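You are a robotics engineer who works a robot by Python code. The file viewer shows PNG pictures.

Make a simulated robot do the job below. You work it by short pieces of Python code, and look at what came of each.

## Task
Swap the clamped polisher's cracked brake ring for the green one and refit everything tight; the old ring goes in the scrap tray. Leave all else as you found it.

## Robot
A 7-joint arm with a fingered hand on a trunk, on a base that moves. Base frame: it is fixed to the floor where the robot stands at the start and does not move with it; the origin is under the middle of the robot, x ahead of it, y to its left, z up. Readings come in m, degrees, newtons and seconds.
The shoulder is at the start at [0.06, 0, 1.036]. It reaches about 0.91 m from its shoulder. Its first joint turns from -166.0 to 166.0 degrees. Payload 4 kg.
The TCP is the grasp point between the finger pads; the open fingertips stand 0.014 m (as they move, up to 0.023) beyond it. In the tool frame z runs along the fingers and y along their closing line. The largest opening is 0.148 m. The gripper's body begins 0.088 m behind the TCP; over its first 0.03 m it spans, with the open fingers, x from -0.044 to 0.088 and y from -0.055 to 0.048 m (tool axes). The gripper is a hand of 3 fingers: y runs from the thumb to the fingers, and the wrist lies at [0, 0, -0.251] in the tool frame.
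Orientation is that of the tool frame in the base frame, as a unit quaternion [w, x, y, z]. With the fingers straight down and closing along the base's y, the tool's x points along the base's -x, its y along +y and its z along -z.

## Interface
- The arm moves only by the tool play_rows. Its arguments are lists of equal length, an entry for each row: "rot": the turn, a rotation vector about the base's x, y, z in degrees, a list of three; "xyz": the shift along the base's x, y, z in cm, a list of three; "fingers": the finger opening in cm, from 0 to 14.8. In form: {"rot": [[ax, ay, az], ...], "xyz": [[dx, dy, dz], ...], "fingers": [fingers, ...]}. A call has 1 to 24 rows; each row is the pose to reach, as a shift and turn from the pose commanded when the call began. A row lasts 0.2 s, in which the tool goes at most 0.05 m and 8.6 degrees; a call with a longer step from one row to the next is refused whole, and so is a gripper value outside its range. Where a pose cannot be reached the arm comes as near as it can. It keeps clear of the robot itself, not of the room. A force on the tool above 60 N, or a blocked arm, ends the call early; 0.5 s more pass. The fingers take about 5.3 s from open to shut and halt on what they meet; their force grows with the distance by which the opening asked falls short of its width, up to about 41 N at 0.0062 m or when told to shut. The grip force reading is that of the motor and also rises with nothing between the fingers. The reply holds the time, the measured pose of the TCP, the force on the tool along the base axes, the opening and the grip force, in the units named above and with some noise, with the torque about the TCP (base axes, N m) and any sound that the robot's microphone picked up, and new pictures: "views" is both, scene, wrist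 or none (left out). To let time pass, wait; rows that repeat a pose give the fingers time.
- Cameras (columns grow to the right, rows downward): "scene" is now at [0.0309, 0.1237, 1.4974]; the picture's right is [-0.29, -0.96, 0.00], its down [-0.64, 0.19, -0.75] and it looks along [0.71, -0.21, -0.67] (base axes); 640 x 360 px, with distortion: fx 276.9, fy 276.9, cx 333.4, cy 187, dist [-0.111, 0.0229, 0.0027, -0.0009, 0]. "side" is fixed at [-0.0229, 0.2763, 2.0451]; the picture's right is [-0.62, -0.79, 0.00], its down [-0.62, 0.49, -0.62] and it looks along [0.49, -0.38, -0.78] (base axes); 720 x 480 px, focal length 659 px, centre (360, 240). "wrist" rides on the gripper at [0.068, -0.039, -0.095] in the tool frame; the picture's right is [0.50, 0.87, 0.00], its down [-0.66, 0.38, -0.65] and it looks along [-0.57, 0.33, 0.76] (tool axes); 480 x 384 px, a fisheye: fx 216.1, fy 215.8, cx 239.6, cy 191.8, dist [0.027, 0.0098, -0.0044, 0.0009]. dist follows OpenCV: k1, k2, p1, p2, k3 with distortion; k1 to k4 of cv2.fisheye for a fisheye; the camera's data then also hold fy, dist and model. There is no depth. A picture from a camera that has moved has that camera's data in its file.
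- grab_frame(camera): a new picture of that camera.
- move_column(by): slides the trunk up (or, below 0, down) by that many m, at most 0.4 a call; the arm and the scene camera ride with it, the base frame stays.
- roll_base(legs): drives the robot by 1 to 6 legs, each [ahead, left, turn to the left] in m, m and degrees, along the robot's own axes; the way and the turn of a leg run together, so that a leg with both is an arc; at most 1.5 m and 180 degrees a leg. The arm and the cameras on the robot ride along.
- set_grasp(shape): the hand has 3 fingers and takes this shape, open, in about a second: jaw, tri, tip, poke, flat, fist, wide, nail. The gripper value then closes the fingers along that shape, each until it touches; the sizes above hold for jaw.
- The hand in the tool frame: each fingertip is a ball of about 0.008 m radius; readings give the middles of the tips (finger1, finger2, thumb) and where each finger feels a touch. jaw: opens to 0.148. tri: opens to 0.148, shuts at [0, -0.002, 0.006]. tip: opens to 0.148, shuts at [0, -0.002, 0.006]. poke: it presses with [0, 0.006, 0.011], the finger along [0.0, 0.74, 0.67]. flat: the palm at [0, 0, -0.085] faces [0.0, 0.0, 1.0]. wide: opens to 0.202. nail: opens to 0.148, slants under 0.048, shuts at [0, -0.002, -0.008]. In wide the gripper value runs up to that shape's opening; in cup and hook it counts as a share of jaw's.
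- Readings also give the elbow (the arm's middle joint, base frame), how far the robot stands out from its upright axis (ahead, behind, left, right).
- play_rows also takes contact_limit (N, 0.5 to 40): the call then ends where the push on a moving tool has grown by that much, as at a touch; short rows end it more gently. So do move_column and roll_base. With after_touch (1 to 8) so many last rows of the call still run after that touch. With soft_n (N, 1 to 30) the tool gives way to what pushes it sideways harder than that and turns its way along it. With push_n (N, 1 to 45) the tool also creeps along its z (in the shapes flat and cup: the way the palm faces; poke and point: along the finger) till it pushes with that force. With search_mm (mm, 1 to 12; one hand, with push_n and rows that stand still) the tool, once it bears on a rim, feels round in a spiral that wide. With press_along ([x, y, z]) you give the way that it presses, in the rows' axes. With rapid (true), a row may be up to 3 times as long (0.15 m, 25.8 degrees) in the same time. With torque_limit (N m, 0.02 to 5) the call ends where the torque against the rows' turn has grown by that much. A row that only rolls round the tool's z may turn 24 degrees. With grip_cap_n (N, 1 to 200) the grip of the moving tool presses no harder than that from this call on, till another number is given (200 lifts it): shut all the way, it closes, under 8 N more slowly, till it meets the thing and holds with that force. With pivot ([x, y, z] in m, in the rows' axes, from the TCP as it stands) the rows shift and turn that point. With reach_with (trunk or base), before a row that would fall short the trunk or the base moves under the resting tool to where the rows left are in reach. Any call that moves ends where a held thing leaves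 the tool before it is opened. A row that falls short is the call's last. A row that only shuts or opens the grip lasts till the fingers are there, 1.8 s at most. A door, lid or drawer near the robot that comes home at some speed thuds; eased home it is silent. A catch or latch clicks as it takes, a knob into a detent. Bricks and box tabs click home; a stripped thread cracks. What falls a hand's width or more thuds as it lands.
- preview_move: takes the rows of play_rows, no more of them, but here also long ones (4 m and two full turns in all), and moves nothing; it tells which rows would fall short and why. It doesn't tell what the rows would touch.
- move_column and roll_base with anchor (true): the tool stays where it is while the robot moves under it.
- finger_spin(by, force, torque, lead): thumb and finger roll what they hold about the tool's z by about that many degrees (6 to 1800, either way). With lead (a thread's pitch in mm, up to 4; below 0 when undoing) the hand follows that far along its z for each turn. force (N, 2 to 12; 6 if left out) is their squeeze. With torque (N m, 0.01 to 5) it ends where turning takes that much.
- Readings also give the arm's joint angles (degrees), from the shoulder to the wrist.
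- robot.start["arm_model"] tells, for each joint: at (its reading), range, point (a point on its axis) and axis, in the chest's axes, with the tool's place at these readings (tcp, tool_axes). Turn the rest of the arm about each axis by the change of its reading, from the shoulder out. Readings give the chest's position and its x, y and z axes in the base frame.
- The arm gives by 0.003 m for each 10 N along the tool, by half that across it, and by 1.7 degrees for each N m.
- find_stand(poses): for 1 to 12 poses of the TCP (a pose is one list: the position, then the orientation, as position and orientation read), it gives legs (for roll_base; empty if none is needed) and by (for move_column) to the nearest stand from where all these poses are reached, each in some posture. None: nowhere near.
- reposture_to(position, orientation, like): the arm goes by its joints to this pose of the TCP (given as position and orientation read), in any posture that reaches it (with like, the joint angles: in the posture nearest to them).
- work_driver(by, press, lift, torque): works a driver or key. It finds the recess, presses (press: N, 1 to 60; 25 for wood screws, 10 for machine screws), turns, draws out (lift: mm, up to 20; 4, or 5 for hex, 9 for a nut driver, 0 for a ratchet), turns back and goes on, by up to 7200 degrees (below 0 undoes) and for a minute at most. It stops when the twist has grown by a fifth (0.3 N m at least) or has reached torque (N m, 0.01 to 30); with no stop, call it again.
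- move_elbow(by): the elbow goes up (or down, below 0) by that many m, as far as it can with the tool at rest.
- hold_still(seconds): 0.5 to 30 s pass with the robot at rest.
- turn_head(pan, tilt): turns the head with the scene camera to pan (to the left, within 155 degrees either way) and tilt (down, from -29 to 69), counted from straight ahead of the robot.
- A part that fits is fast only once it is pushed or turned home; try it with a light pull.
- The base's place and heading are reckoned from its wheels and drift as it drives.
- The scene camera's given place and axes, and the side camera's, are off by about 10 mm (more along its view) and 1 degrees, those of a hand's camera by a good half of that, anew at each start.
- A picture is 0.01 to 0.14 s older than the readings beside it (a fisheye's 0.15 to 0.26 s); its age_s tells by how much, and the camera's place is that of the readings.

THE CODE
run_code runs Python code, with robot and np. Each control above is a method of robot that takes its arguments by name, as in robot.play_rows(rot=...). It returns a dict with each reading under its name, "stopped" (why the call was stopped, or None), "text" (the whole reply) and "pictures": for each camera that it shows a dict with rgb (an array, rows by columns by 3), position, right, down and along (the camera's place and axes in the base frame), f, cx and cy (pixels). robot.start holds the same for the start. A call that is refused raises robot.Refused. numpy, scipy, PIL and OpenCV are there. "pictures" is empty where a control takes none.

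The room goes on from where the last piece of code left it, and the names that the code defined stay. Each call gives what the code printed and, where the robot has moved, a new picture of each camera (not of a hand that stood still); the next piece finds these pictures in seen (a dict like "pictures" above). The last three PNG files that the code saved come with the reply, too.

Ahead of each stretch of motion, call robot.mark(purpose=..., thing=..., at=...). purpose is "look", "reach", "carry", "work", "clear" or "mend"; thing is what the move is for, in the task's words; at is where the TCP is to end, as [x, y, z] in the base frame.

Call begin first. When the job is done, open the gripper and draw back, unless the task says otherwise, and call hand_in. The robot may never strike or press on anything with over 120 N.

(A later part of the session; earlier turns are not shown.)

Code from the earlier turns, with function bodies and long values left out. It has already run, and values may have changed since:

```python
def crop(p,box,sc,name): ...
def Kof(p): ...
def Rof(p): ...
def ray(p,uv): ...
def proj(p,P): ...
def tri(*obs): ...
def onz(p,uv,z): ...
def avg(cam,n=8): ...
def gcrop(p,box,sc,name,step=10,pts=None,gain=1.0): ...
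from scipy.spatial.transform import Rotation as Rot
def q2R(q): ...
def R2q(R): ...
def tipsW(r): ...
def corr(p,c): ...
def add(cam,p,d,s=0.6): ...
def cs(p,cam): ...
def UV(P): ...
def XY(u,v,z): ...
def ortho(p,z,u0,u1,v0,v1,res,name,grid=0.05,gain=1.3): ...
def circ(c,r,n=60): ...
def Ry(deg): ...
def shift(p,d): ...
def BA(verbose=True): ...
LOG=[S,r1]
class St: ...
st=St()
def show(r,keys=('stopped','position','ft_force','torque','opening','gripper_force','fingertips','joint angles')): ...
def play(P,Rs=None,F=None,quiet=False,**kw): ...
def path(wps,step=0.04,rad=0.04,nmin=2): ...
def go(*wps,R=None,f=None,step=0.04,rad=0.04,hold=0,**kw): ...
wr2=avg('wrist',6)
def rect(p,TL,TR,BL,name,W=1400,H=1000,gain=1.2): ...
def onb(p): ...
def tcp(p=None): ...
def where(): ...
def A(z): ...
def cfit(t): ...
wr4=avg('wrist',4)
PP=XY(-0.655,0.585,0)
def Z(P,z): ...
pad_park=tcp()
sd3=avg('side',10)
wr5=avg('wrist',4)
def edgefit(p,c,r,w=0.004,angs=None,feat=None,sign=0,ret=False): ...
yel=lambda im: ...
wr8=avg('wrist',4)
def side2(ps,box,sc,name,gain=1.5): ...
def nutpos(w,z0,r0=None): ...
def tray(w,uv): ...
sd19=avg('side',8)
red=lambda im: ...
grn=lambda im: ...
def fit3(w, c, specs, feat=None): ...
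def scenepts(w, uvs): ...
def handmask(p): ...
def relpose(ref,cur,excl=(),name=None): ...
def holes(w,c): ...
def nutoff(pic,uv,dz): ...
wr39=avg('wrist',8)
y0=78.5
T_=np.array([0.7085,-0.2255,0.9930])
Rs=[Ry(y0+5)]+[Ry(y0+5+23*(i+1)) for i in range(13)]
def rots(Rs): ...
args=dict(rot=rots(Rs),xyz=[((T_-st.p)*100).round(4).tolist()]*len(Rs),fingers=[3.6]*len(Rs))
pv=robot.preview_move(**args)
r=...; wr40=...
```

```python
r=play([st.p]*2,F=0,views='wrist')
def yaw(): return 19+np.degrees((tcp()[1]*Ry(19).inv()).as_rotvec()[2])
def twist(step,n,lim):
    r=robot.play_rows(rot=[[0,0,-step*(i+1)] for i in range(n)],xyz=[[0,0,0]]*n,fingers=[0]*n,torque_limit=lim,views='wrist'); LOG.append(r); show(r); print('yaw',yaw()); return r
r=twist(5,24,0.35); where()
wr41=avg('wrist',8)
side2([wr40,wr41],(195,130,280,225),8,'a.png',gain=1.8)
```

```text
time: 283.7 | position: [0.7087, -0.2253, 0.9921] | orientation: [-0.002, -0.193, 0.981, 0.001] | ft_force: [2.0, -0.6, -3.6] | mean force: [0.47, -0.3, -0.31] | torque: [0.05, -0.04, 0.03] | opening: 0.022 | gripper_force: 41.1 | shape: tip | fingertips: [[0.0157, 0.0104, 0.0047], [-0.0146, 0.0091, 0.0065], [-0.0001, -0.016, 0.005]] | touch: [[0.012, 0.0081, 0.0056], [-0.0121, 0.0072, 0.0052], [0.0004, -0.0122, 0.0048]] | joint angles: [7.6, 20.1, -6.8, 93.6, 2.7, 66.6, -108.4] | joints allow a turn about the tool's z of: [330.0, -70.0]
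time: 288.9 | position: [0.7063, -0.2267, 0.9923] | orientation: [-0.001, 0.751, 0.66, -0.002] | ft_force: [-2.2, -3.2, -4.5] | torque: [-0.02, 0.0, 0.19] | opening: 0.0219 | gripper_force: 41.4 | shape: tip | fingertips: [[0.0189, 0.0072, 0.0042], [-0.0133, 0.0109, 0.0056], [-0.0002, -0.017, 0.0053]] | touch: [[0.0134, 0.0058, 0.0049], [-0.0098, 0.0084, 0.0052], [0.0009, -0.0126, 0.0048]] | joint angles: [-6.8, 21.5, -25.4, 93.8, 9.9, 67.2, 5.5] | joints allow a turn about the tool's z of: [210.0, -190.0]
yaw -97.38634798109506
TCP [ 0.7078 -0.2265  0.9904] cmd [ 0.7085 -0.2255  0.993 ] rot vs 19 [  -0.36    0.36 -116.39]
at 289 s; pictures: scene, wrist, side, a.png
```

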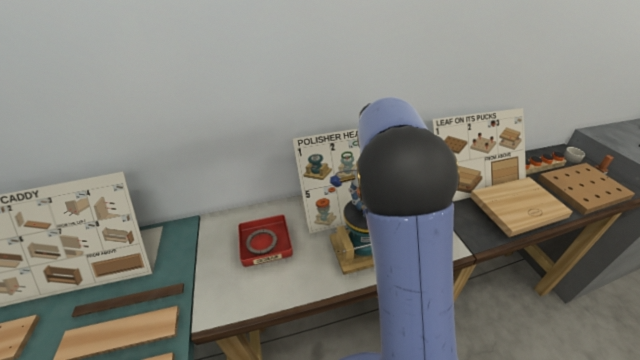

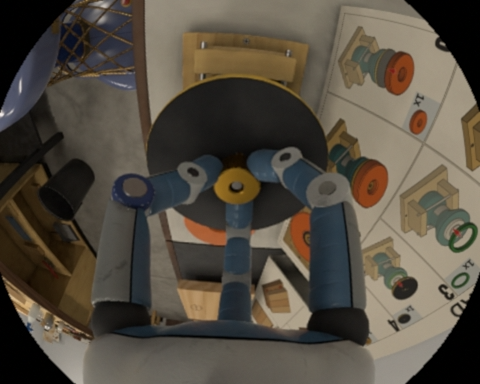

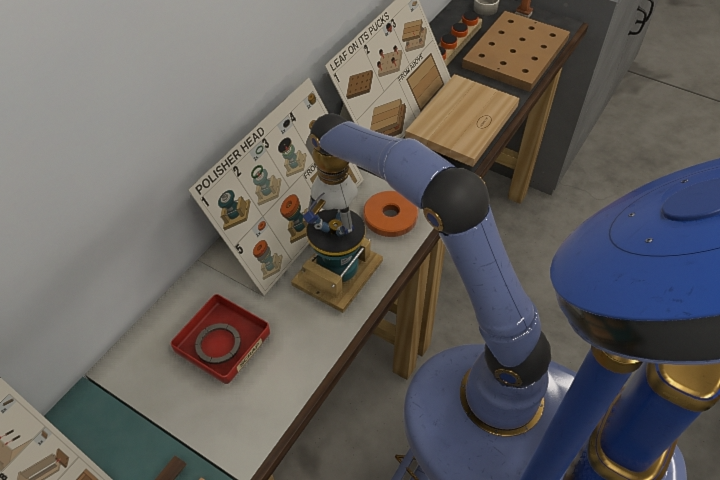

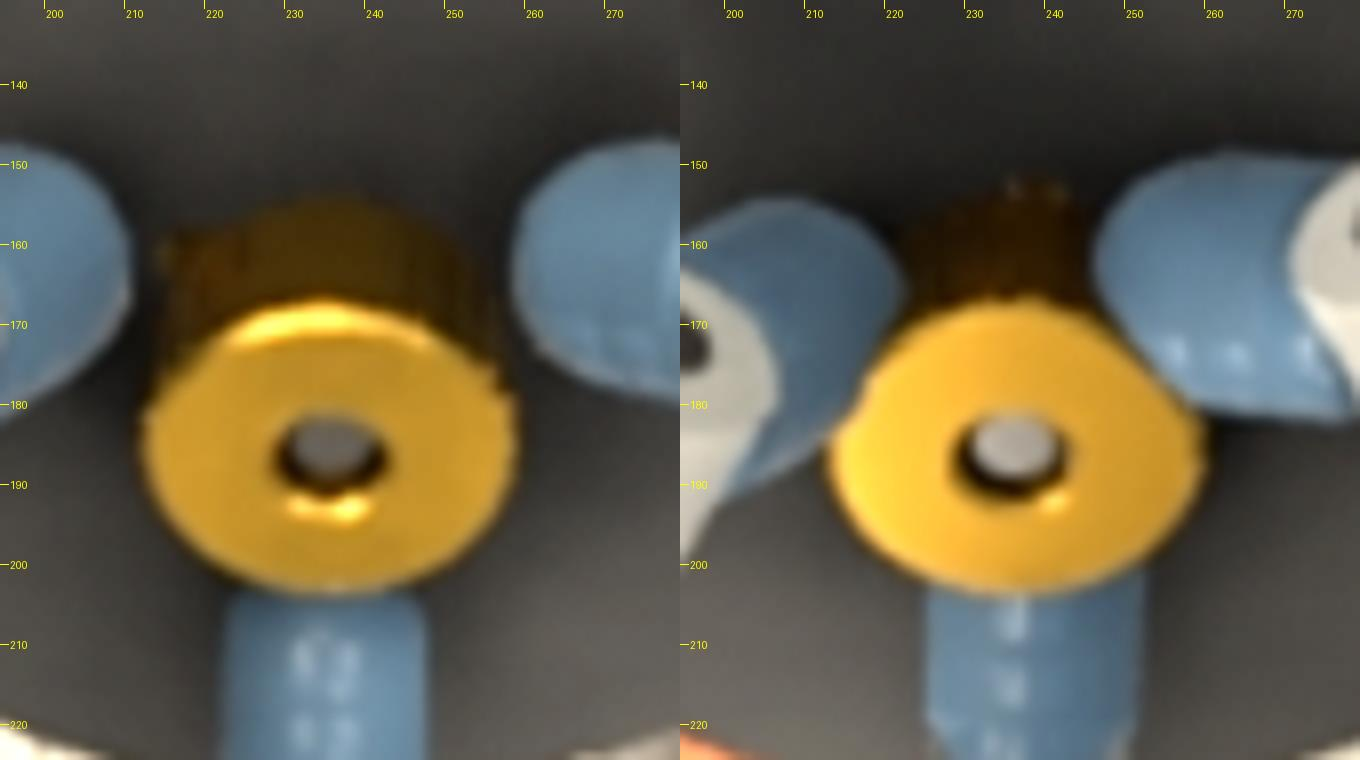

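```python
r=twist(3,8,0.3); where()
wr42=avg('wrist',8)
side2([wr41,wr42],(195,130,280,225),8,'a.png',gain=1.8)
```

```text
time: 291.4 | position: [0.7071, -0.2257, 0.9908] | orientation: [-0.001, 0.854, 0.52, -0.001] | ft_force: [-0.8, -1.0, 0.4] | torque: [-0.01, -0.05, 0.47] | opening: 0.0219 | gripper_force: 41.5 | shape: tip | fingertips: [[0.017, 0.008, 0.006], [-0.0142, 0.011, 0.0054], [-0.0002, -0.017, 0.0053]] | touch: [[0.0131, 0.0066, 0.0049], [-0.0108, 0.0077, 0.0051], [0.0009, -0.0123, 0.0043]] | joint angles: [-9.5, 21.9, -28.7, 94.0, 11.1, 67.1, 24.4] | joints allow a turn about the tool's z of: [190.0, -210.0] | stopped in row 8: the torque grew by the amount asked; the commanded pose is now the measured one
yaw -117.14383817433992
TCP [ 0.7086 -0.2247  0.9909] cmd [ 0.7085 -0.2255  0.993 ] rot vs 19 [-1.5000e-01 -3.0000e-02 -1.3614e+02]
at 291 s; pictures: scene, wrist, side, a.png
```

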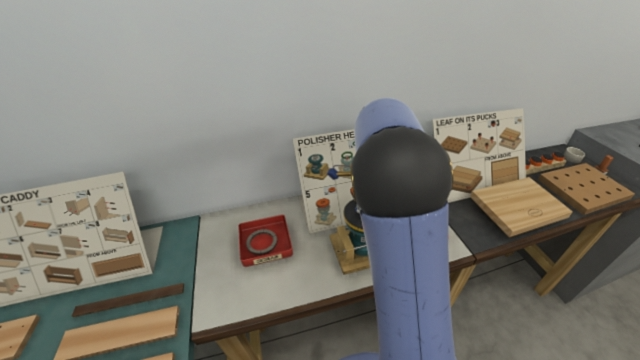

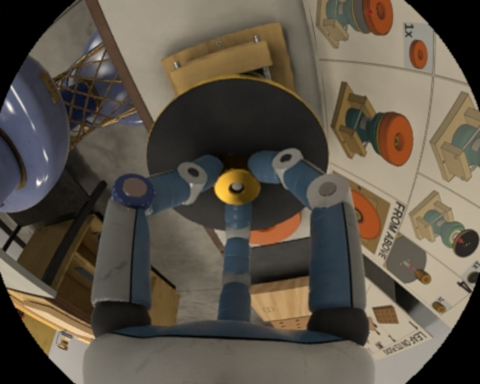

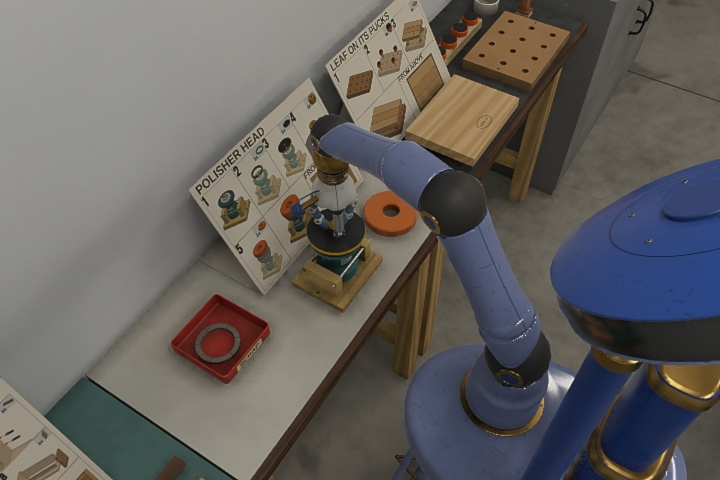

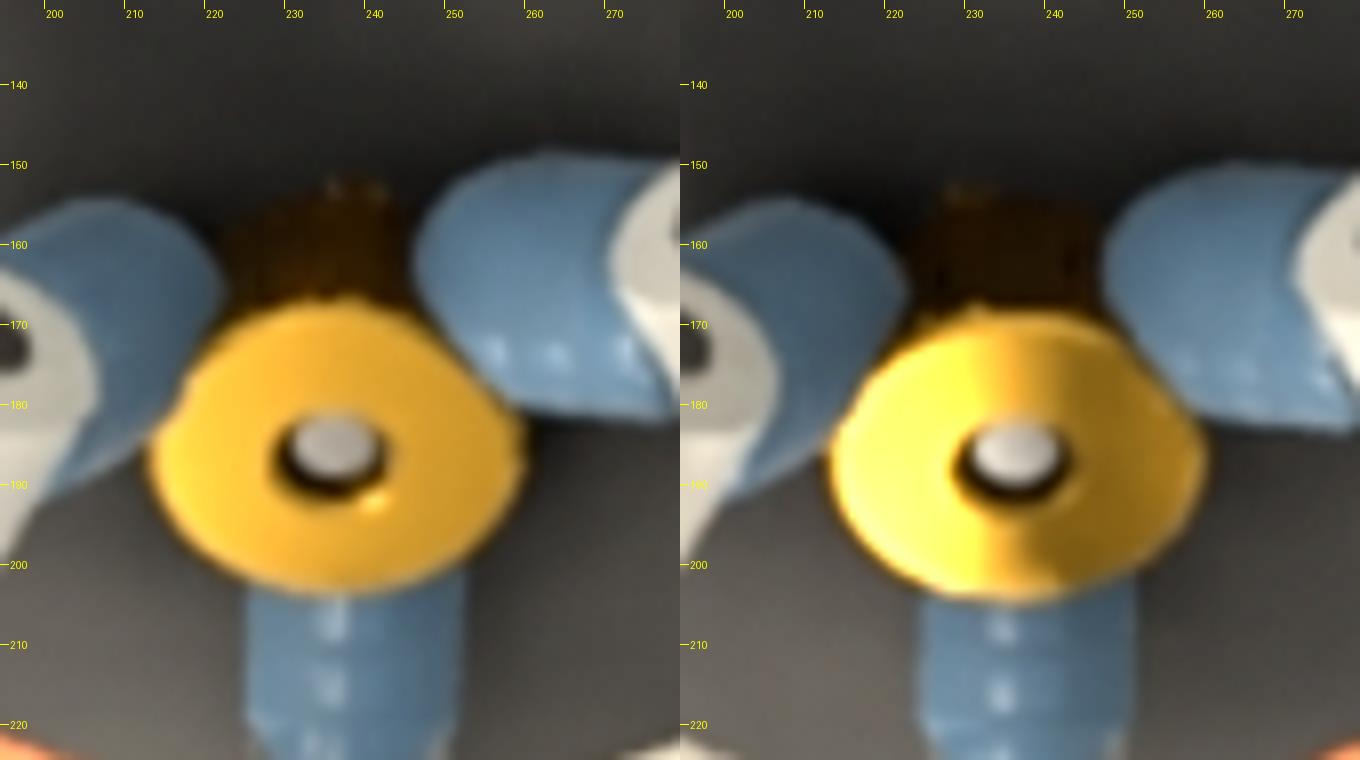

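```python
r=twist(2,10,0.22); where()
wr43=avg('wrist',8)
side2([wr42,wr43],(195,130,280,225),8,'a.png',gain=1.8)
```

```text
time: 292.9 | position: [0.707, -0.2254, 0.9907] | orientation: [0.002, 0.875, 0.483, 0.001] | ft_force: [-0.9, -0.8, 1.1] | torque: [-0.05, -0.03, 0.54] | opening: 0.022 | gripper_force: 40.8 | shape: tip | fingertips: [[0.017, 0.0086, 0.0047], [-0.0135, 0.0101, 0.0047], [-0.0002, -0.017, 0.0053]] | touch: [[0.0133, 0.007, 0.0044], [-0.0111, 0.008, 0.0045], [0.001, -0.0129, 0.0044]] | joint angles: [-10.2, 21.7, -29.5, 94.4, 11.4, 66.6, 29.1] | joints allow a turn about the tool's z of: [180.0, -220.0] | stopped in row 4: the torque grew by the amount asked; the commanded pose is now the measured one
yaw -122.20684411639502
TCP [ 0.7061 -0.2251  0.9915] cmd [ 0.7085 -0.2255  0.993 ] rot vs 19 [ 2.2000e-01 -1.3000e-01 -1.4121e+02]
at 293 s; pictures: scene, wrist, side, a.png
```

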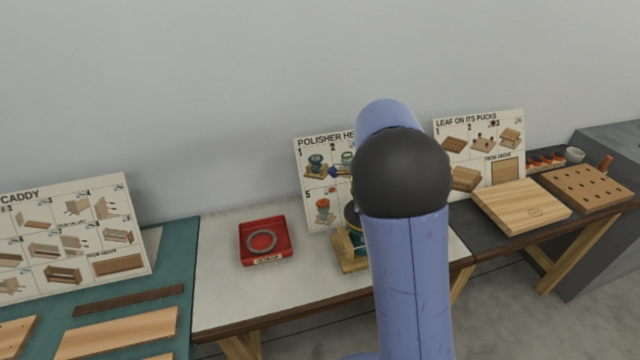

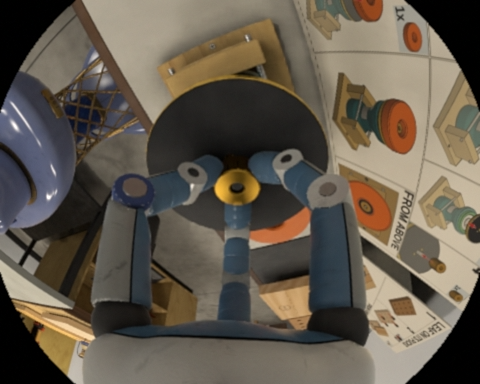

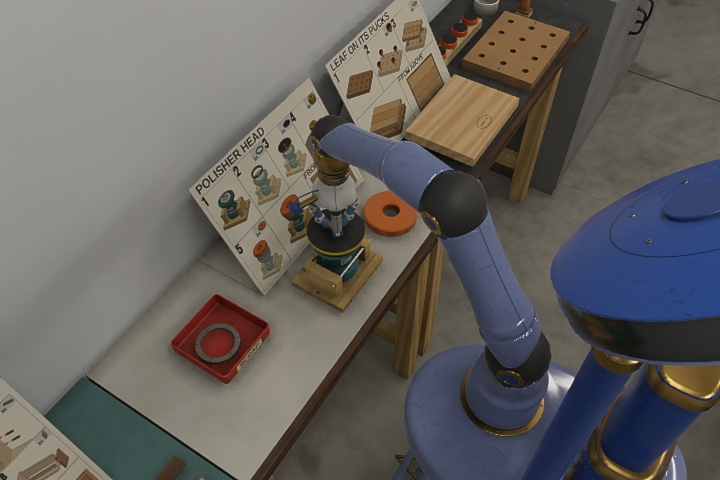

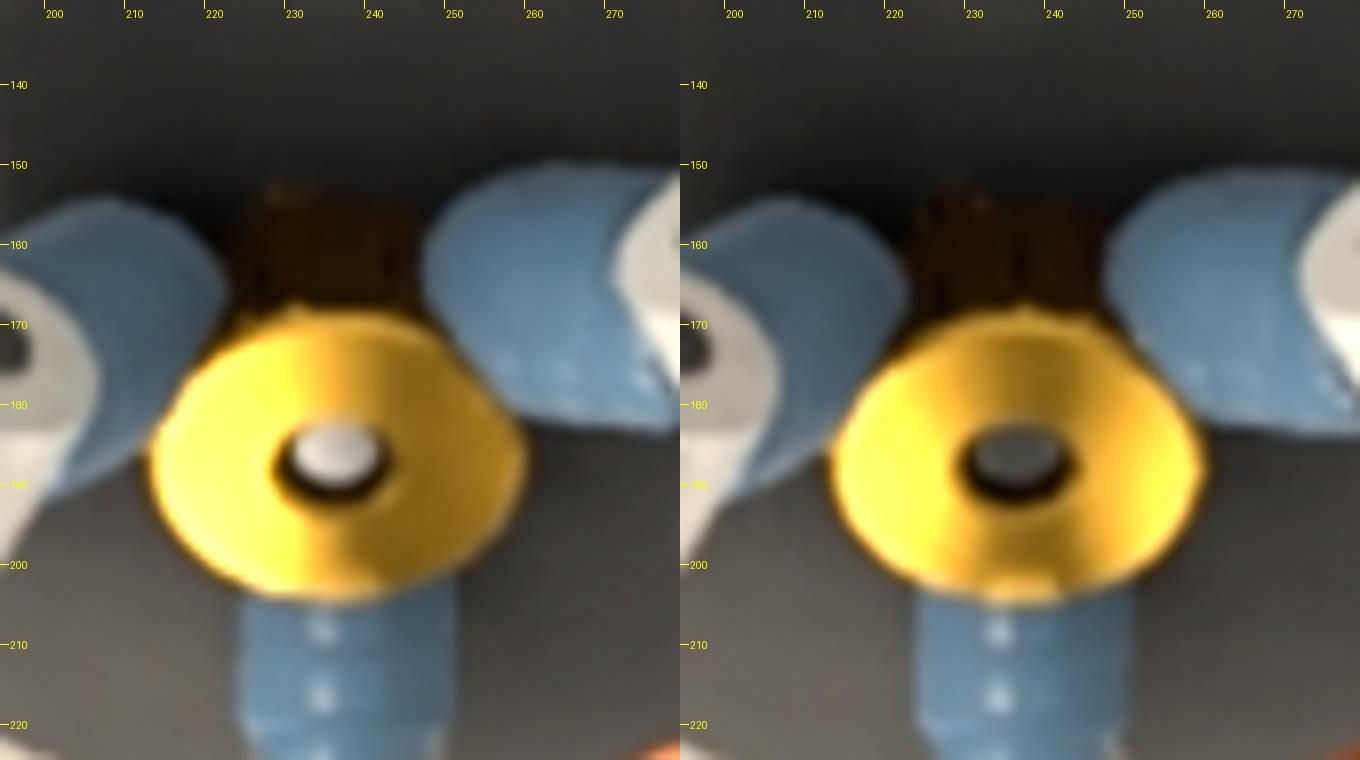

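```python
st.p,st.R=tcp(); st.p=(st.p+np.array(r['position']))/2; st.R=Ry(-122.2)
robot.mark(purpose='clear',thing='brass thumb nut',at=st.p.tolist())
r=play([st.p],F=4.0,views='wrist'); wr44=avg('wrist',6)
robot.mark(purpose='reach',thing='polisher foam pad',at=Z(PP,0.838).tolist())
PP2=pad_park[0]+[-.002,.0008,0]
P,e=path([Z(st.p,1.045),Z(PP2,1.035),Z(PP2,0.875)],step=0.024,rad=0.04); print(len(P))
r=play(P,[Ry(-122.2+141.2*x) for x in e],F=14.8,views='wrist'); where()
wr45=avg('wrist',6)
org=lambda im: im[...,0]-im[...,2]
for z in (.841,.844): print(z,edgefit(cs(wr45,'wrist'),Z(PP2,z),.065,feat=org,sign=-1,angs=np.arange(-50,150,3)))
sd45=avg('side',8)
side2([sd3,sd45],(295,195,375,275),8,'a.png',gain=1.8)
```

```text
time: 295.2 | position: [0.707, -0.2256, 0.9925] | orientation: [0.001, 0.879, 0.476, 0.001] | ft_force: [-0.5, 0.7, 3.4] | mean force: [0.22, -0.07, 1.34] | torque: [0.03, 0.06, 0.01] | opening: 0.0411 | gripper_force: 0.1 | shape: tip | fingertips: [[0.0253, 0.0148, 0.0061], [-0.0249, 0.0151, 0.0064], [-0.0001, -0.0296, 0.0054]] | touch: [[0.025, 0.0148, 0.0149], [-0.0254, 0.0124, 0.0151], [-0.0015, -0.0324, 0.0154]] | joint angles: [-10.2, 21.8, -29.7, 94.3, 11.6, 66.9, 29.9] | joints allow a turn about the tool's z of: [180.0, -220.0]
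23
time: 300.1 | position: [0.7631, -0.4312, 0.8753] | orientation: [-0.001, -0.156, 0.988, 0.003] | ft_force: [1.7, 0.0, 0.5] | torque: [0.01, 0.0, 0.03] | opening: 0.1477 | gripper_force: 0.1 | shape: tip | fingertips: [[0.0702, 0.0405, 0.0053], [-0.0708, 0.0413, 0.0054], [-0.0002, -0.0818, 0.0063]] | joint angles: [32.3, 40.2, -5.7, 82.6, 4.5, 57.7, -128.0] | joints allow a turn about the tool's z of: [340.0, -80.0]
TCP [ 0.7629 -0.4309  0.8753] cmd [ 0.7625 -0.4303  0.875 ] rot vs 19 [ 0.31  0.2  -1.11]
0.841 (array([ 0.765 , -0.4287,  0.0653]), 65, 67)
0.844 (array([ 0.764 , -0.4297,  0.0637]), 67, 67)
at 300 s; pictures: scene, wrist, side, a.png
```

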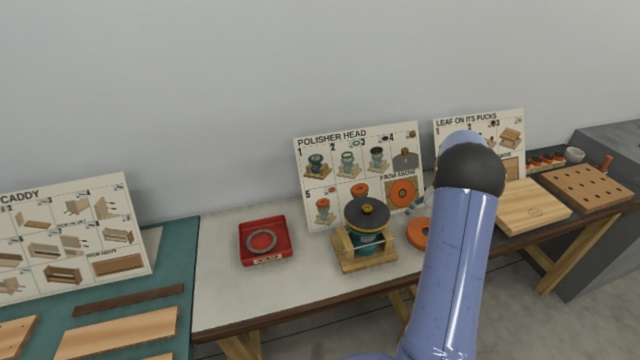

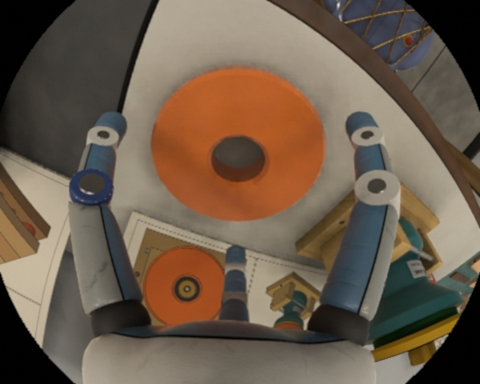

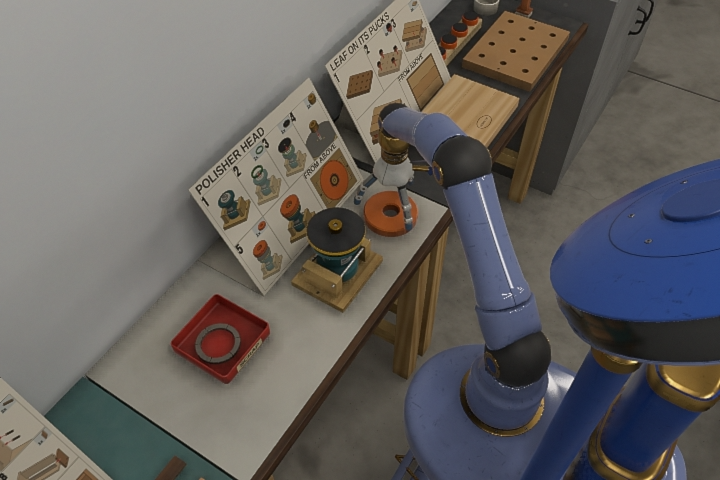

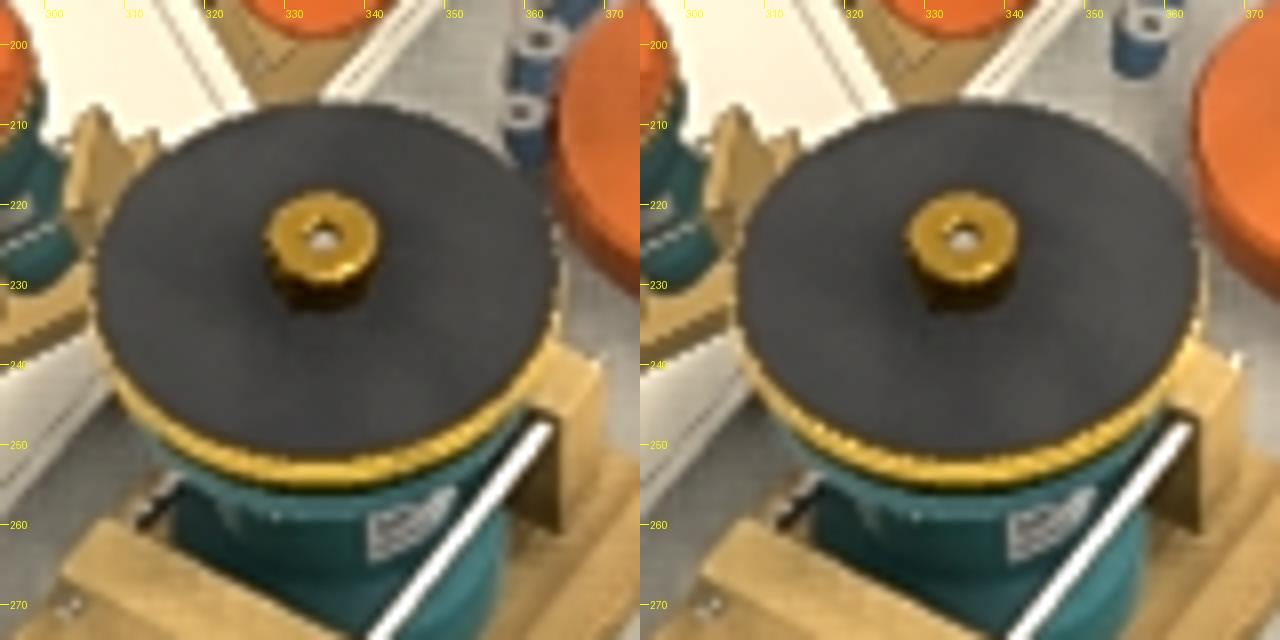

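```python
st.R=tcp()[1]; PP3=st.p+[.0013,.002,0]
zs=(0.869,0.860,0.851,0.843,0.8385,0.837)
r=play([Z(PP3,z) for z in zs],[Ry(19)]*len(zs),F=14.2,contact_limit=6,views='wrist'); where()
r=play([st.p]*2,F=11.0,views='wrist'); where(); print(cfit(r['fingertips']))
wr46=avg('wrist',6)
if 0.118<r['opening']<0.13 and r['gripper_force']>25:
    robot.mark(purpose='carry',thing='polisher foam pad',at=A(0.993).tolist())
    B=np.array([0.7097,-0.2262,0])
    r=go(Z(PP3,1.04),Z(B,1.047),Z(B,1.016),step=0.035,rad=0.05,views='wrist'); where()
    wr47=avg('wrist',8)
    side2([wr4,wr47],(120,60,350,260),3,'a.png',gain=1.4)
    EXP=[((240,163),(115,100))]; pc=np.r_[-35:36:2,62:130:2]
    w=cs(wr4,'wrist'); c0=fit3(w,A(.997),[(.065,pc,-1)],org); print('orig',c0)
    w=relpose(wr4,wr47,EXP); c=fit3(w,A(1.02),[(.065,pc,-1)],org); print('now',c)
    print('raw',fit3(cs(wr47,'wrist'),A(1.02),[(.065,pc,-1)],org))
```

```text
time: 301.4 | position: [0.7638, -0.4286, 0.864] | orientation: [0.003, -0.167, 0.986, -0.001] | ft_force: [0.1, -0.6, -0.2] | torque: [-0.02, 0.01, -0.02] | opening: 0.1398 | gripper_force: 0.1 | shape: tip | fingertips: [[0.0727, 0.0415, 0.0039], [-0.0709, 0.04, 0.0057], [-0.0003, -0.0792, 0.0067]] | joint angles: [32.3, 40.6, -5.2, 83.8, 4.2, 55.5, -128.8] | joints allow a turn about the tool's z of: [340.0, -80.0] | stopped in row 3: the force on the tool changed by as much as was asked; the commanded pose now lies on the row's line, as far along as the tool got
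TCP [ 0.7639 -0.4291  0.8648] cmd [ 0.7638 -0.4286  0.864 ] rot vs 19 [-0.08 -0.3   0.26]
time: 303.6 | position: [0.7647, -0.4279, 0.8641] | orientation: [0.003, -0.167, 0.986, 0.0] | ft_force: [-0.3, 0.8, -0.4] | mean force: [0.06, -0.04, -0.16] | torque: [-0.01, 0.03, 0.0] | opening: 0.1106 | gripper_force: 0.1 | shape: tip | fingertips: [[0.056, 0.0309, 0.0064], [-0.0552, 0.0319, 0.0061], [-0.0001, -0.0622, 0.0059]] | joint angles: [32.2, 40.8, -5.2, 83.5, 4.2, 55.6, -128.7] | joints allow a turn about the tool's z of: [340.0, -80.0]
TCP [ 0.7648 -0.4286  0.8636] cmd [ 0.7638 -0.4286  0.864 ] rot vs 19 [-0.1  -0.34  0.24]
(array([0.0001, 0.0011]), 0.0633)
at 304 s; pictures: scene, wrist, side
```

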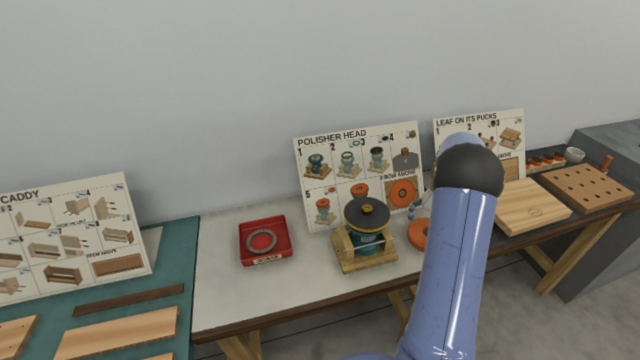

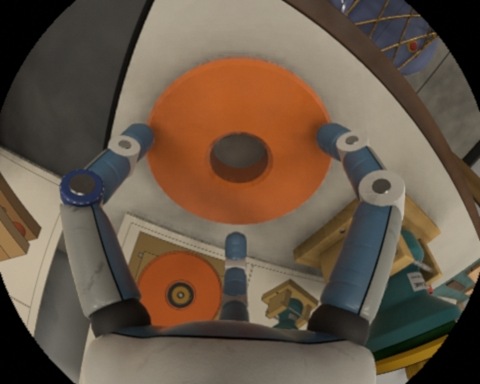

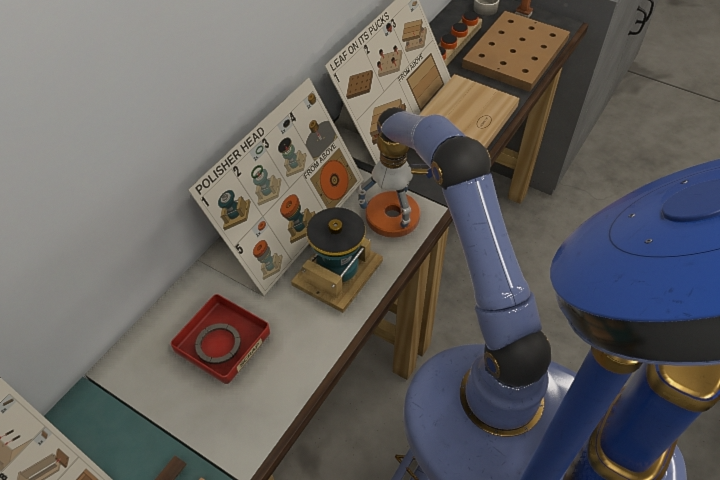

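```python
sd46=avg('side',8)
wst=LOG[-2]['pictures']['wrist']
side2([wr45,wst,wr46],(80,40,400,300),1.5,'a.png',gain=1.3)
side2([sd45,sd46],(345,150,445,250),7,'b.png',gain=1.4)
pc=np.r_[-35:36:2,62:130:2]
for n,w in (('wr2',wr2),('wr4',wr4)): print(n,fit3(cs(w,'wrist'),A(.997),[(.065,pc,-1)],org),tcp(w)[0].round(4))
for n,w,c in (('wr5',wr5,PP2),('wr45',wr45,PP3),('stop',wst,PP3+[-.002,-.004,0]),('wr46',wr46,PP3+[-.002,-.004,0])):
    print(n,edgefit(cs(w,'wrist'),Z(c,.841),.065,w=.008,feat=org,sign=-1),tcp(w)[0].round(4))
for s_ in (sd19,sd45,sd46): print(edgefit(cs(s_,'side'),Z(PP3,.832),.066,w=.012,feat=org,sign=-1))
gcrop(wst,(0,0,480,384),2.6,'c.png',step=40,gain=1.3)
```

```text
wr2 (array([ 0.7112, -0.2252,  0.9969]), 0.17, 65) [ 0.7107 -0.2281  1.0451]
wr4 (array([ 0.7104, -0.2239,  0.9987]), 0.14, 44) [ 0.711  -0.226   0.9937]
wr5 (array([ 0.7669, -0.4286,  0.0662]), 52, 90) [ 0.7671 -0.4304  0.8354]
wr45 (array([ 0.765 , -0.4291,  0.0657]), 67, 90) [ 0.7629 -0.4308  0.8752]
stop (array([ 0.7616, -0.4327,  0.0657]), 74, 90) [ 0.7639 -0.4291  0.8648]
wr46 (array([ 0.7612, -0.4326,  0.0652]), 74, 90) [ 0.7648 -0.4286  0.8636]
(array([ 0.7701, -0.4338,  0.0662]), 55, 90)
(array([ 0.7701, -0.4341,  0.066 ]), 39, 90)
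(array([ 0.7656, -0.437 ,  0.0659]), 44, 90)
at 304 s; pictures: a.png, b.png, c.png
```

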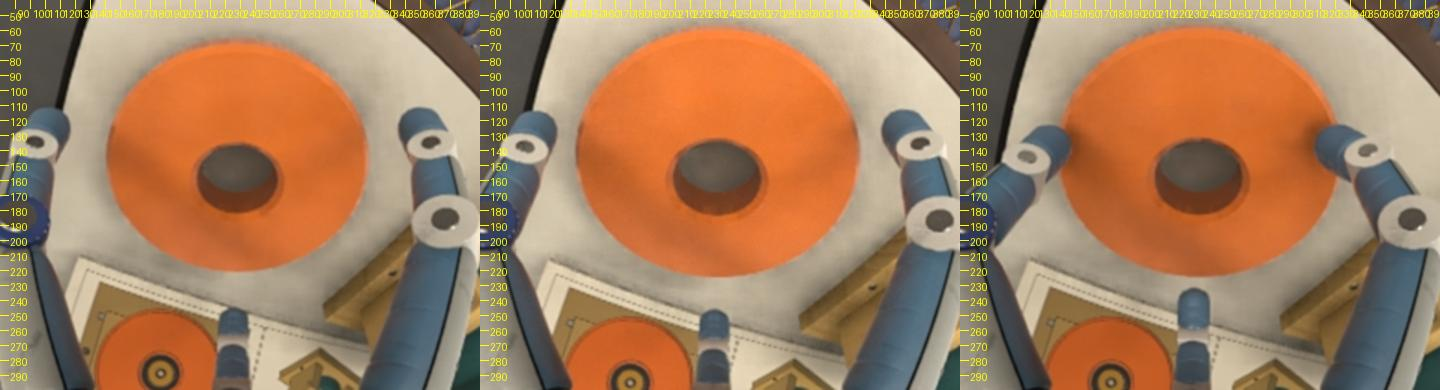

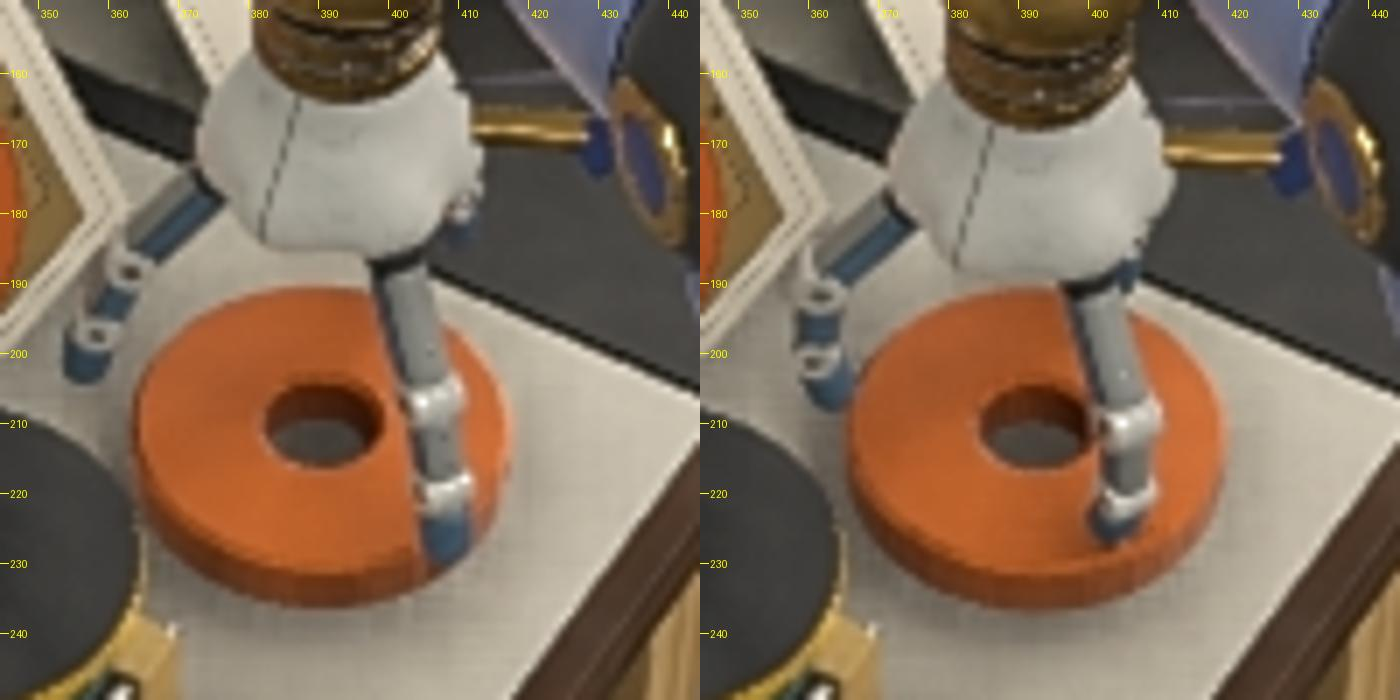

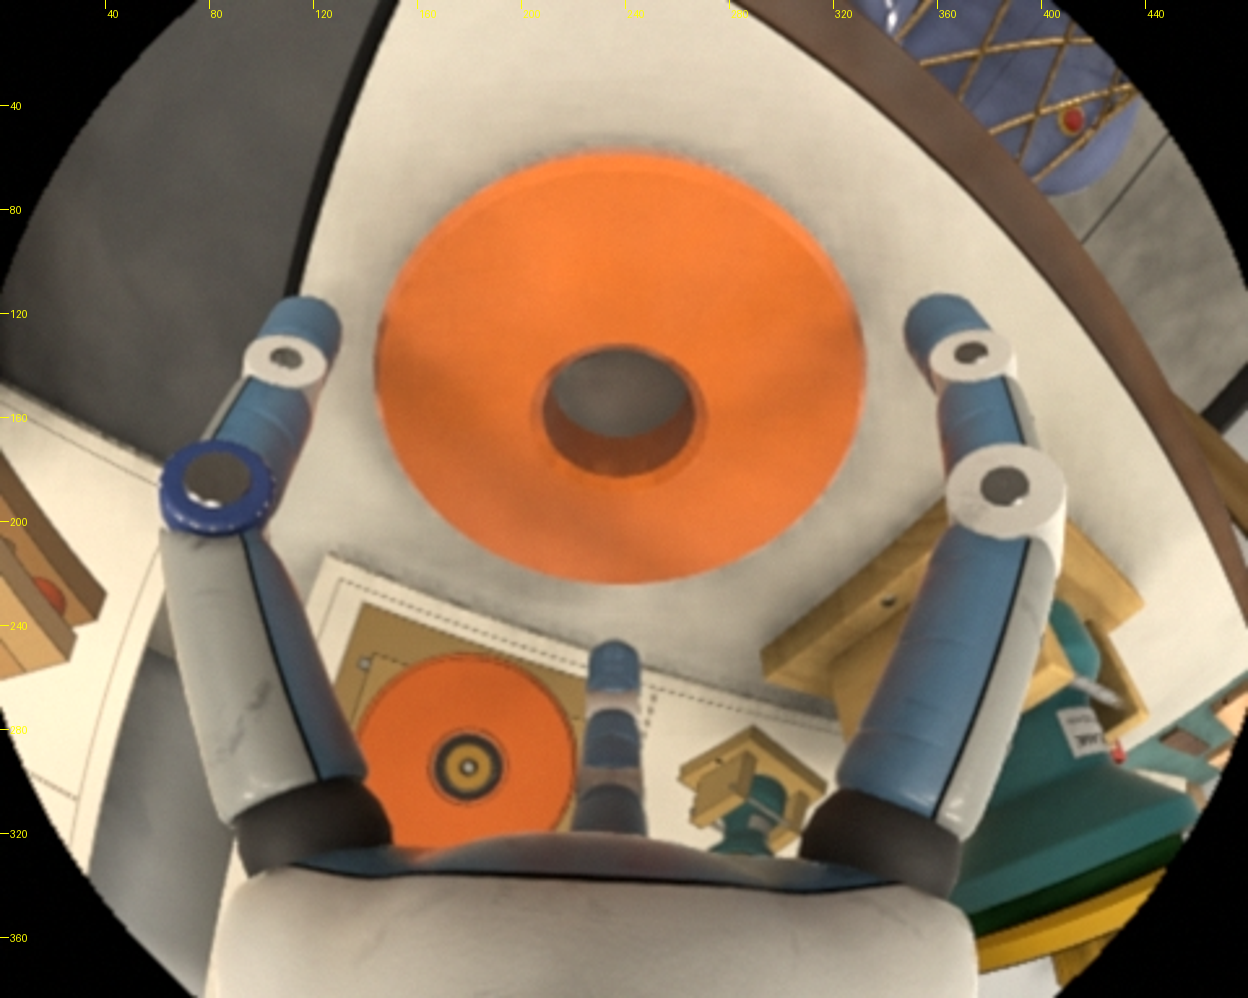

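```python
PP4=st.p+[0.7612-0.7645,-0.4335+0.4285,0]
robot.mark(purpose='mend',thing='polisher foam pad',at=Z(PP4,0.837).tolist())
st.R=tcp()[1]; p0=st.p.copy()
r=play([p0+(PP4-p0)*(i+1)/6 for i in range(6)],[Ry(19)]*6,F=14.8,views='wrist'); where()
print(edgefit(cs(r['pictures']['wrist'],'wrist'),Z(PP4,.841),.065,w=.008,feat=org,sign=-1))
if r['opening']>0.145:
    r=play([Z(PP4,z) for z in (0.860,0.855,0.850,0.845,0.840,0.837)],F=14.8,contact_limit=6,views='wrist'); where()
```

```text
time: 305.2 | position: [0.7604, -0.4341, 0.8641] | orientation: [-0.001, -0.162, 0.987, -0.001] | ft_force: [-0.5, 0.3, -0.2] | torque: [0.0, -0.03, 0.0] | opening: 0.1479 | gripper_force: 0.0 | shape: tip | fingertips: [[0.071, 0.0406, 0.0059], [-0.0706, 0.0411, 0.0059], [0.0001, -0.0821, 0.0062]] | joint angles: [32.7, 40.8, -5.3, 83.5, 4.1, 56.1, -128.8] | joints allow a turn about the tool's z of: [340.0, -80.0]
TCP [ 0.7605 -0.4338  0.8647] cmd [ 0.7605 -0.4336  0.864 ] rot vs 19 [ 0.02  0.18 -0.24]
(array([ 0.7612, -0.4317,  0.0663]), 65, 90)
time: 306.9 | position: [0.7607, -0.4332, 0.8368] | orientation: [-0.001, -0.162, 0.987, -0.001] | ft_force: [0.2, -0.3, -0.5] | torque: [0.01, -0.03, 0.03] | opening: 0.1479 | gripper_force: 0.1 | shape: tip | fingertips: [[0.071, 0.0406, 0.0059], [-0.0706, 0.0411, 0.0059], [0.0001, -0.0821, 0.0062]] | joint angles: [32.9, 43.1, -5.0, 84.7, 4.1, 52.6, -128.8] | joints allow a turn about the tool's z of: [340.0, -80.0]
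TCP [ 0.7611 -0.4336  0.8362] cmd [ 0.7605 -0.4336  0.837 ] rot vs 19 [-0.1   0.17 -0.32]
at 307 s; pictures: scene, wrist, side
```

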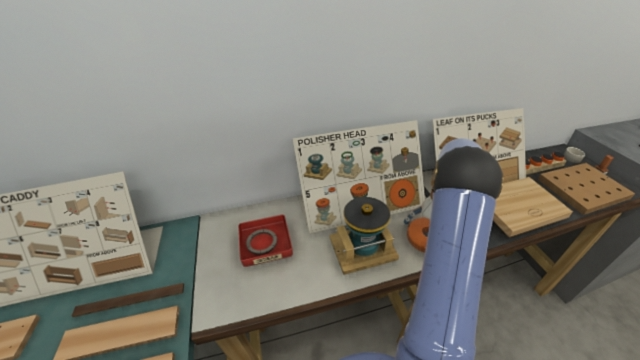

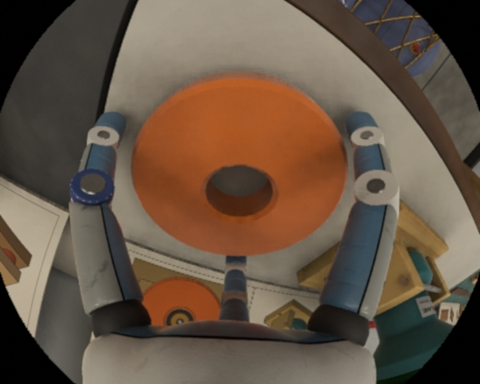

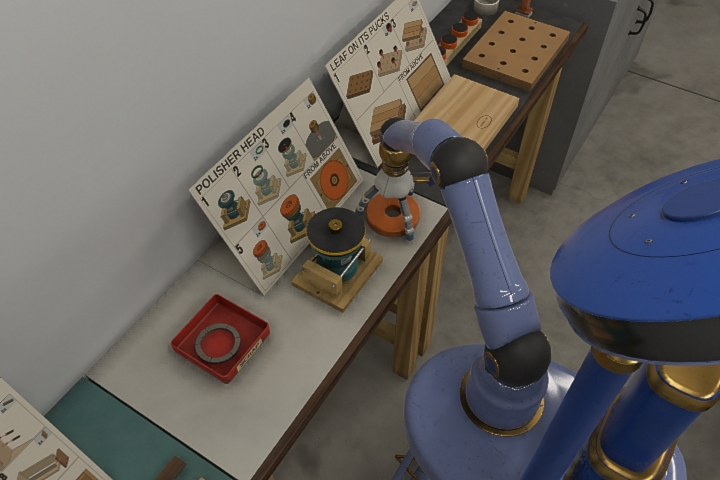

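```python
robot.mark(purpose='reach',thing='polisher foam pad',at=st.p.tolist())
r=play([st.p]*2,F=11.0,views='wrist'); where(); print(cfit(r['fingertips']))
if 0.118<r['opening']<0.13 and r['gripper_force']>25:
    robot.mark(purpose='carry',thing='polisher foam pad',at=A(0.993).tolist())
    B=np.array([0.7097,-0.2262,0])
    r=go(Z(PP4,1.04),Z(B,1.047),Z(B,1.016),step=0.035,rad=0.05,views='wrist'); where()
    wr47=avg('wrist',8)
    side2([wr4,wr47],(120,60,350,260),3,'a.png',gain=1.4)
    EXP=[((240,163),(115,100))]
    w=cs(wr4,'wrist'); c0=fit3(w,A(.997),[(.065,pc,-1)],org); print('orig',c0,edgefit(w,A(.998),.065,w=.006,feat=org,sign=-1))
    w=relpose(wr4,wr47,EXP); c=fit3(w,A(1.02),[(.065,pc,-1)],org); print('now',c)
    print('raw',fit3(cs(wr47,'wrist'),A(1.02),[(.065,pc,-1)],org))
```

```text
time: 308.3 | position: [0.761, -0.4332, 0.8371] | orientation: [-0.002, -0.163, 0.987, -0.001] | ft_force: [0.6, -0.4, 0.2] | mean force: [0.22, 0.05, 0.27] | torque: [-0.07, 0.0, 0.06] | opening: 0.1244 | gripper_force: 40.8 | shape: tip | fingertips: [[0.06, 0.0354, 0.0067], [-0.0596, 0.0338, 0.0057], [-0.0002, -0.0697, 0.0071]] | touch: [[0.0557, 0.033, 0.0065], [-0.0567, 0.0311, 0.0062], [0.0011, -0.066, 0.0002]] | joint angles: [32.8, 43.1, -5.0, 84.7, 4.1, 52.5, -128.8] | joints allow a turn about the tool's z of: [340.0, -80.0]
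TCP [ 0.7614 -0.4336  0.8365] cmd [ 0.7605 -0.4336  0.837 ] rot vs 19 [-0.21  0.1  -0.27]
(array([ 0.0007, -0.0004]), 0.0693)
time: 312.1 | position: [0.7101, -0.2266, 1.0159] | orientation: [-0.002, -0.163, 0.987, -0.001] | ft_force: [-0.3, 0.1, 0.6] | torque: [0.01, 0.05, 0.0] | opening: 0.124 | gripper_force: 40.7 | shape: tip | fingertips: [[0.0603, 0.0344, 0.0067], [-0.0596, 0.0338, 0.0057], [-0.0002, -0.0697, 0.0071]] | touch: [[0.0553, 0.0333, 0.0068], [-0.0572, 0.0313, 0.0066], [0.0004, -0.0655, 0.0]] | joint angles: [14.0, 19.4, 1.4, 90.1, -0.5, 70.8, -102.2] | joints allow a turn about the tool's z of: [320.0, -70.0]
TCP [ 0.7114 -0.2265  1.0157] cmd [ 0.7097 -0.2262  1.016 ] rot vs 19 [-0.06  0.27 -0.32]
orig (array([ 0.7104, -0.2239,  0.9987]), 0.14, 44) (array([ 0.712 , -0.225 ,  0.0666]), 45, 90)
relpose n 56 med res 0.08 shift mm [-0.4  0.2  2.6] deg [-0.05 -0.02 -0.14]
now (array([ 0.7169, -0.2135,  1.0139]), 0.28, 34)
raw (array([ 0.7172, -0.2199,  1.0164]), 0.19, 54)
at 312 s; pictures: scene, wrist, side, a.png
```

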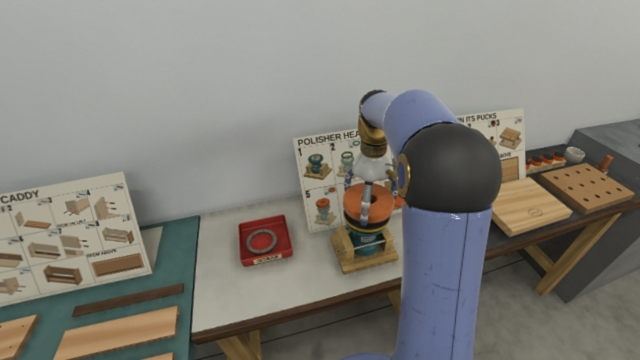

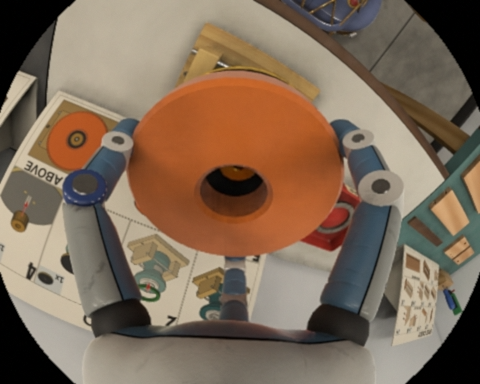

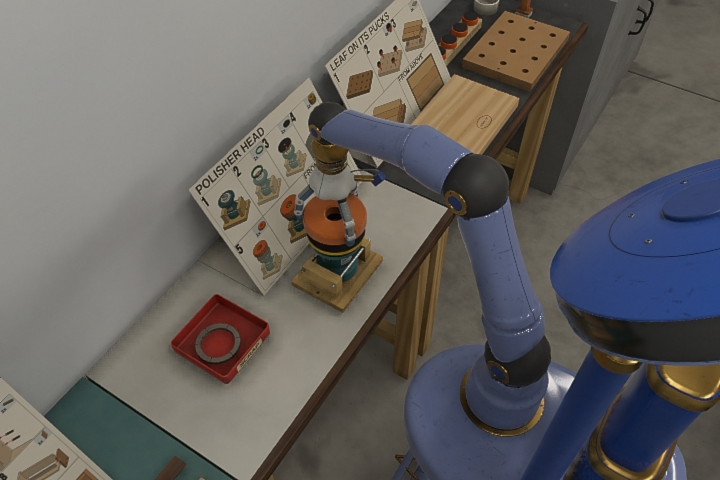

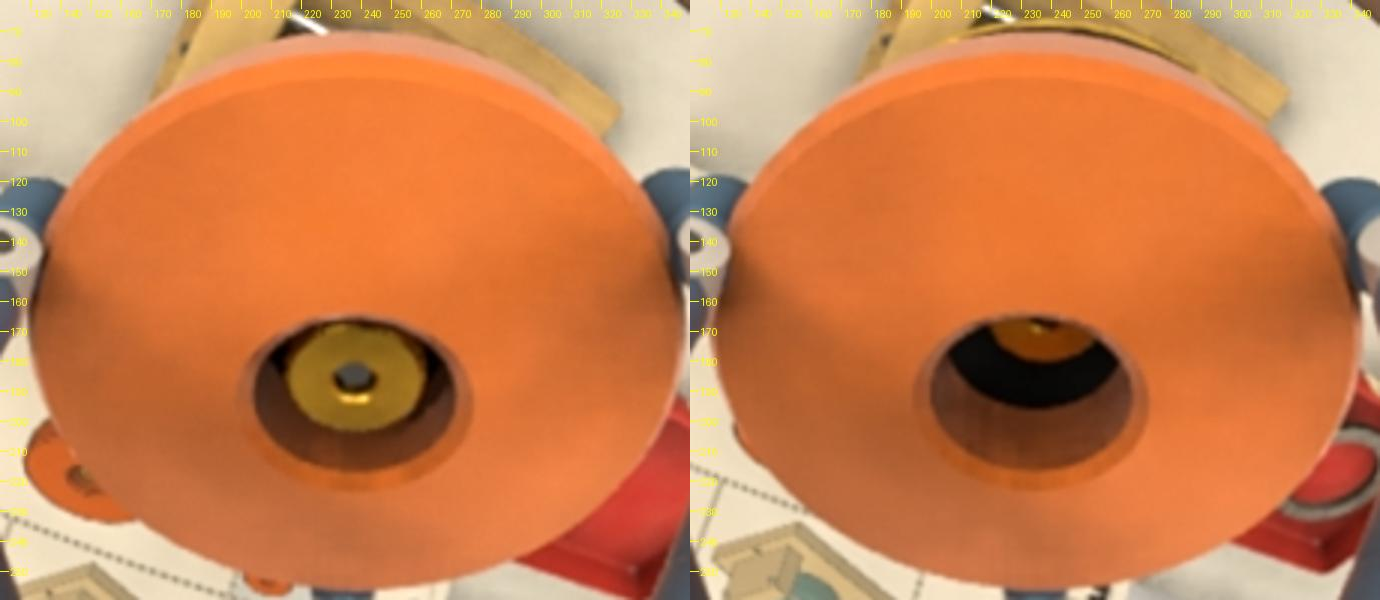

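```python
B=st.p+[-.0017,.0016,0]
st.R=Rot.from_rotvec(np.radians([-.1,.2,-.3]))*Ry(19)
zs=(1.013,1.009,1.005,1.001,0.998,0.996)
r=play([Z(B,z) for z in zs],[Ry(19)]*len(zs),contact_limit=4,views='wrist'); where()
wr48=avg('wrist',8)
side2([wr4,wr48],(185,145,290,235),6.5,'a.png',gain=1.6)
```

```text
time: 313.8 | position: [0.7077, -0.2238, 0.9955] | orientation: [0.001, -0.167, 0.986, -0.001] | ft_force: [-0.8, 0.3, -0.5] | torque: [0.02, 0.03, 0.03] | opening: 0.1239 | gripper_force: 41.1 | shape: tip | fingertips: [[0.0603, 0.0344, 0.0067], [-0.0596, 0.0338, 0.0057], [-0.0002, -0.0697, 0.0071]] | touch: [[0.0559, 0.0329, 0.0065], [-0.0576, 0.0313, 0.0059], [0.0006, -0.0666, -0.0009]] | joint angles: [13.9, 19.7, 1.6, 93.4, -0.7, 66.7, -102.4] | joints allow a turn about the tool's z of: [320.0, -80.0]
TCP [ 0.7085 -0.2245  0.9947] cmd [ 0.708  -0.2246  0.996 ] rot vs 19 [-0.06 -0.24  0.22]
at 314 s; pictures: scene, wrist, side, a.png
```

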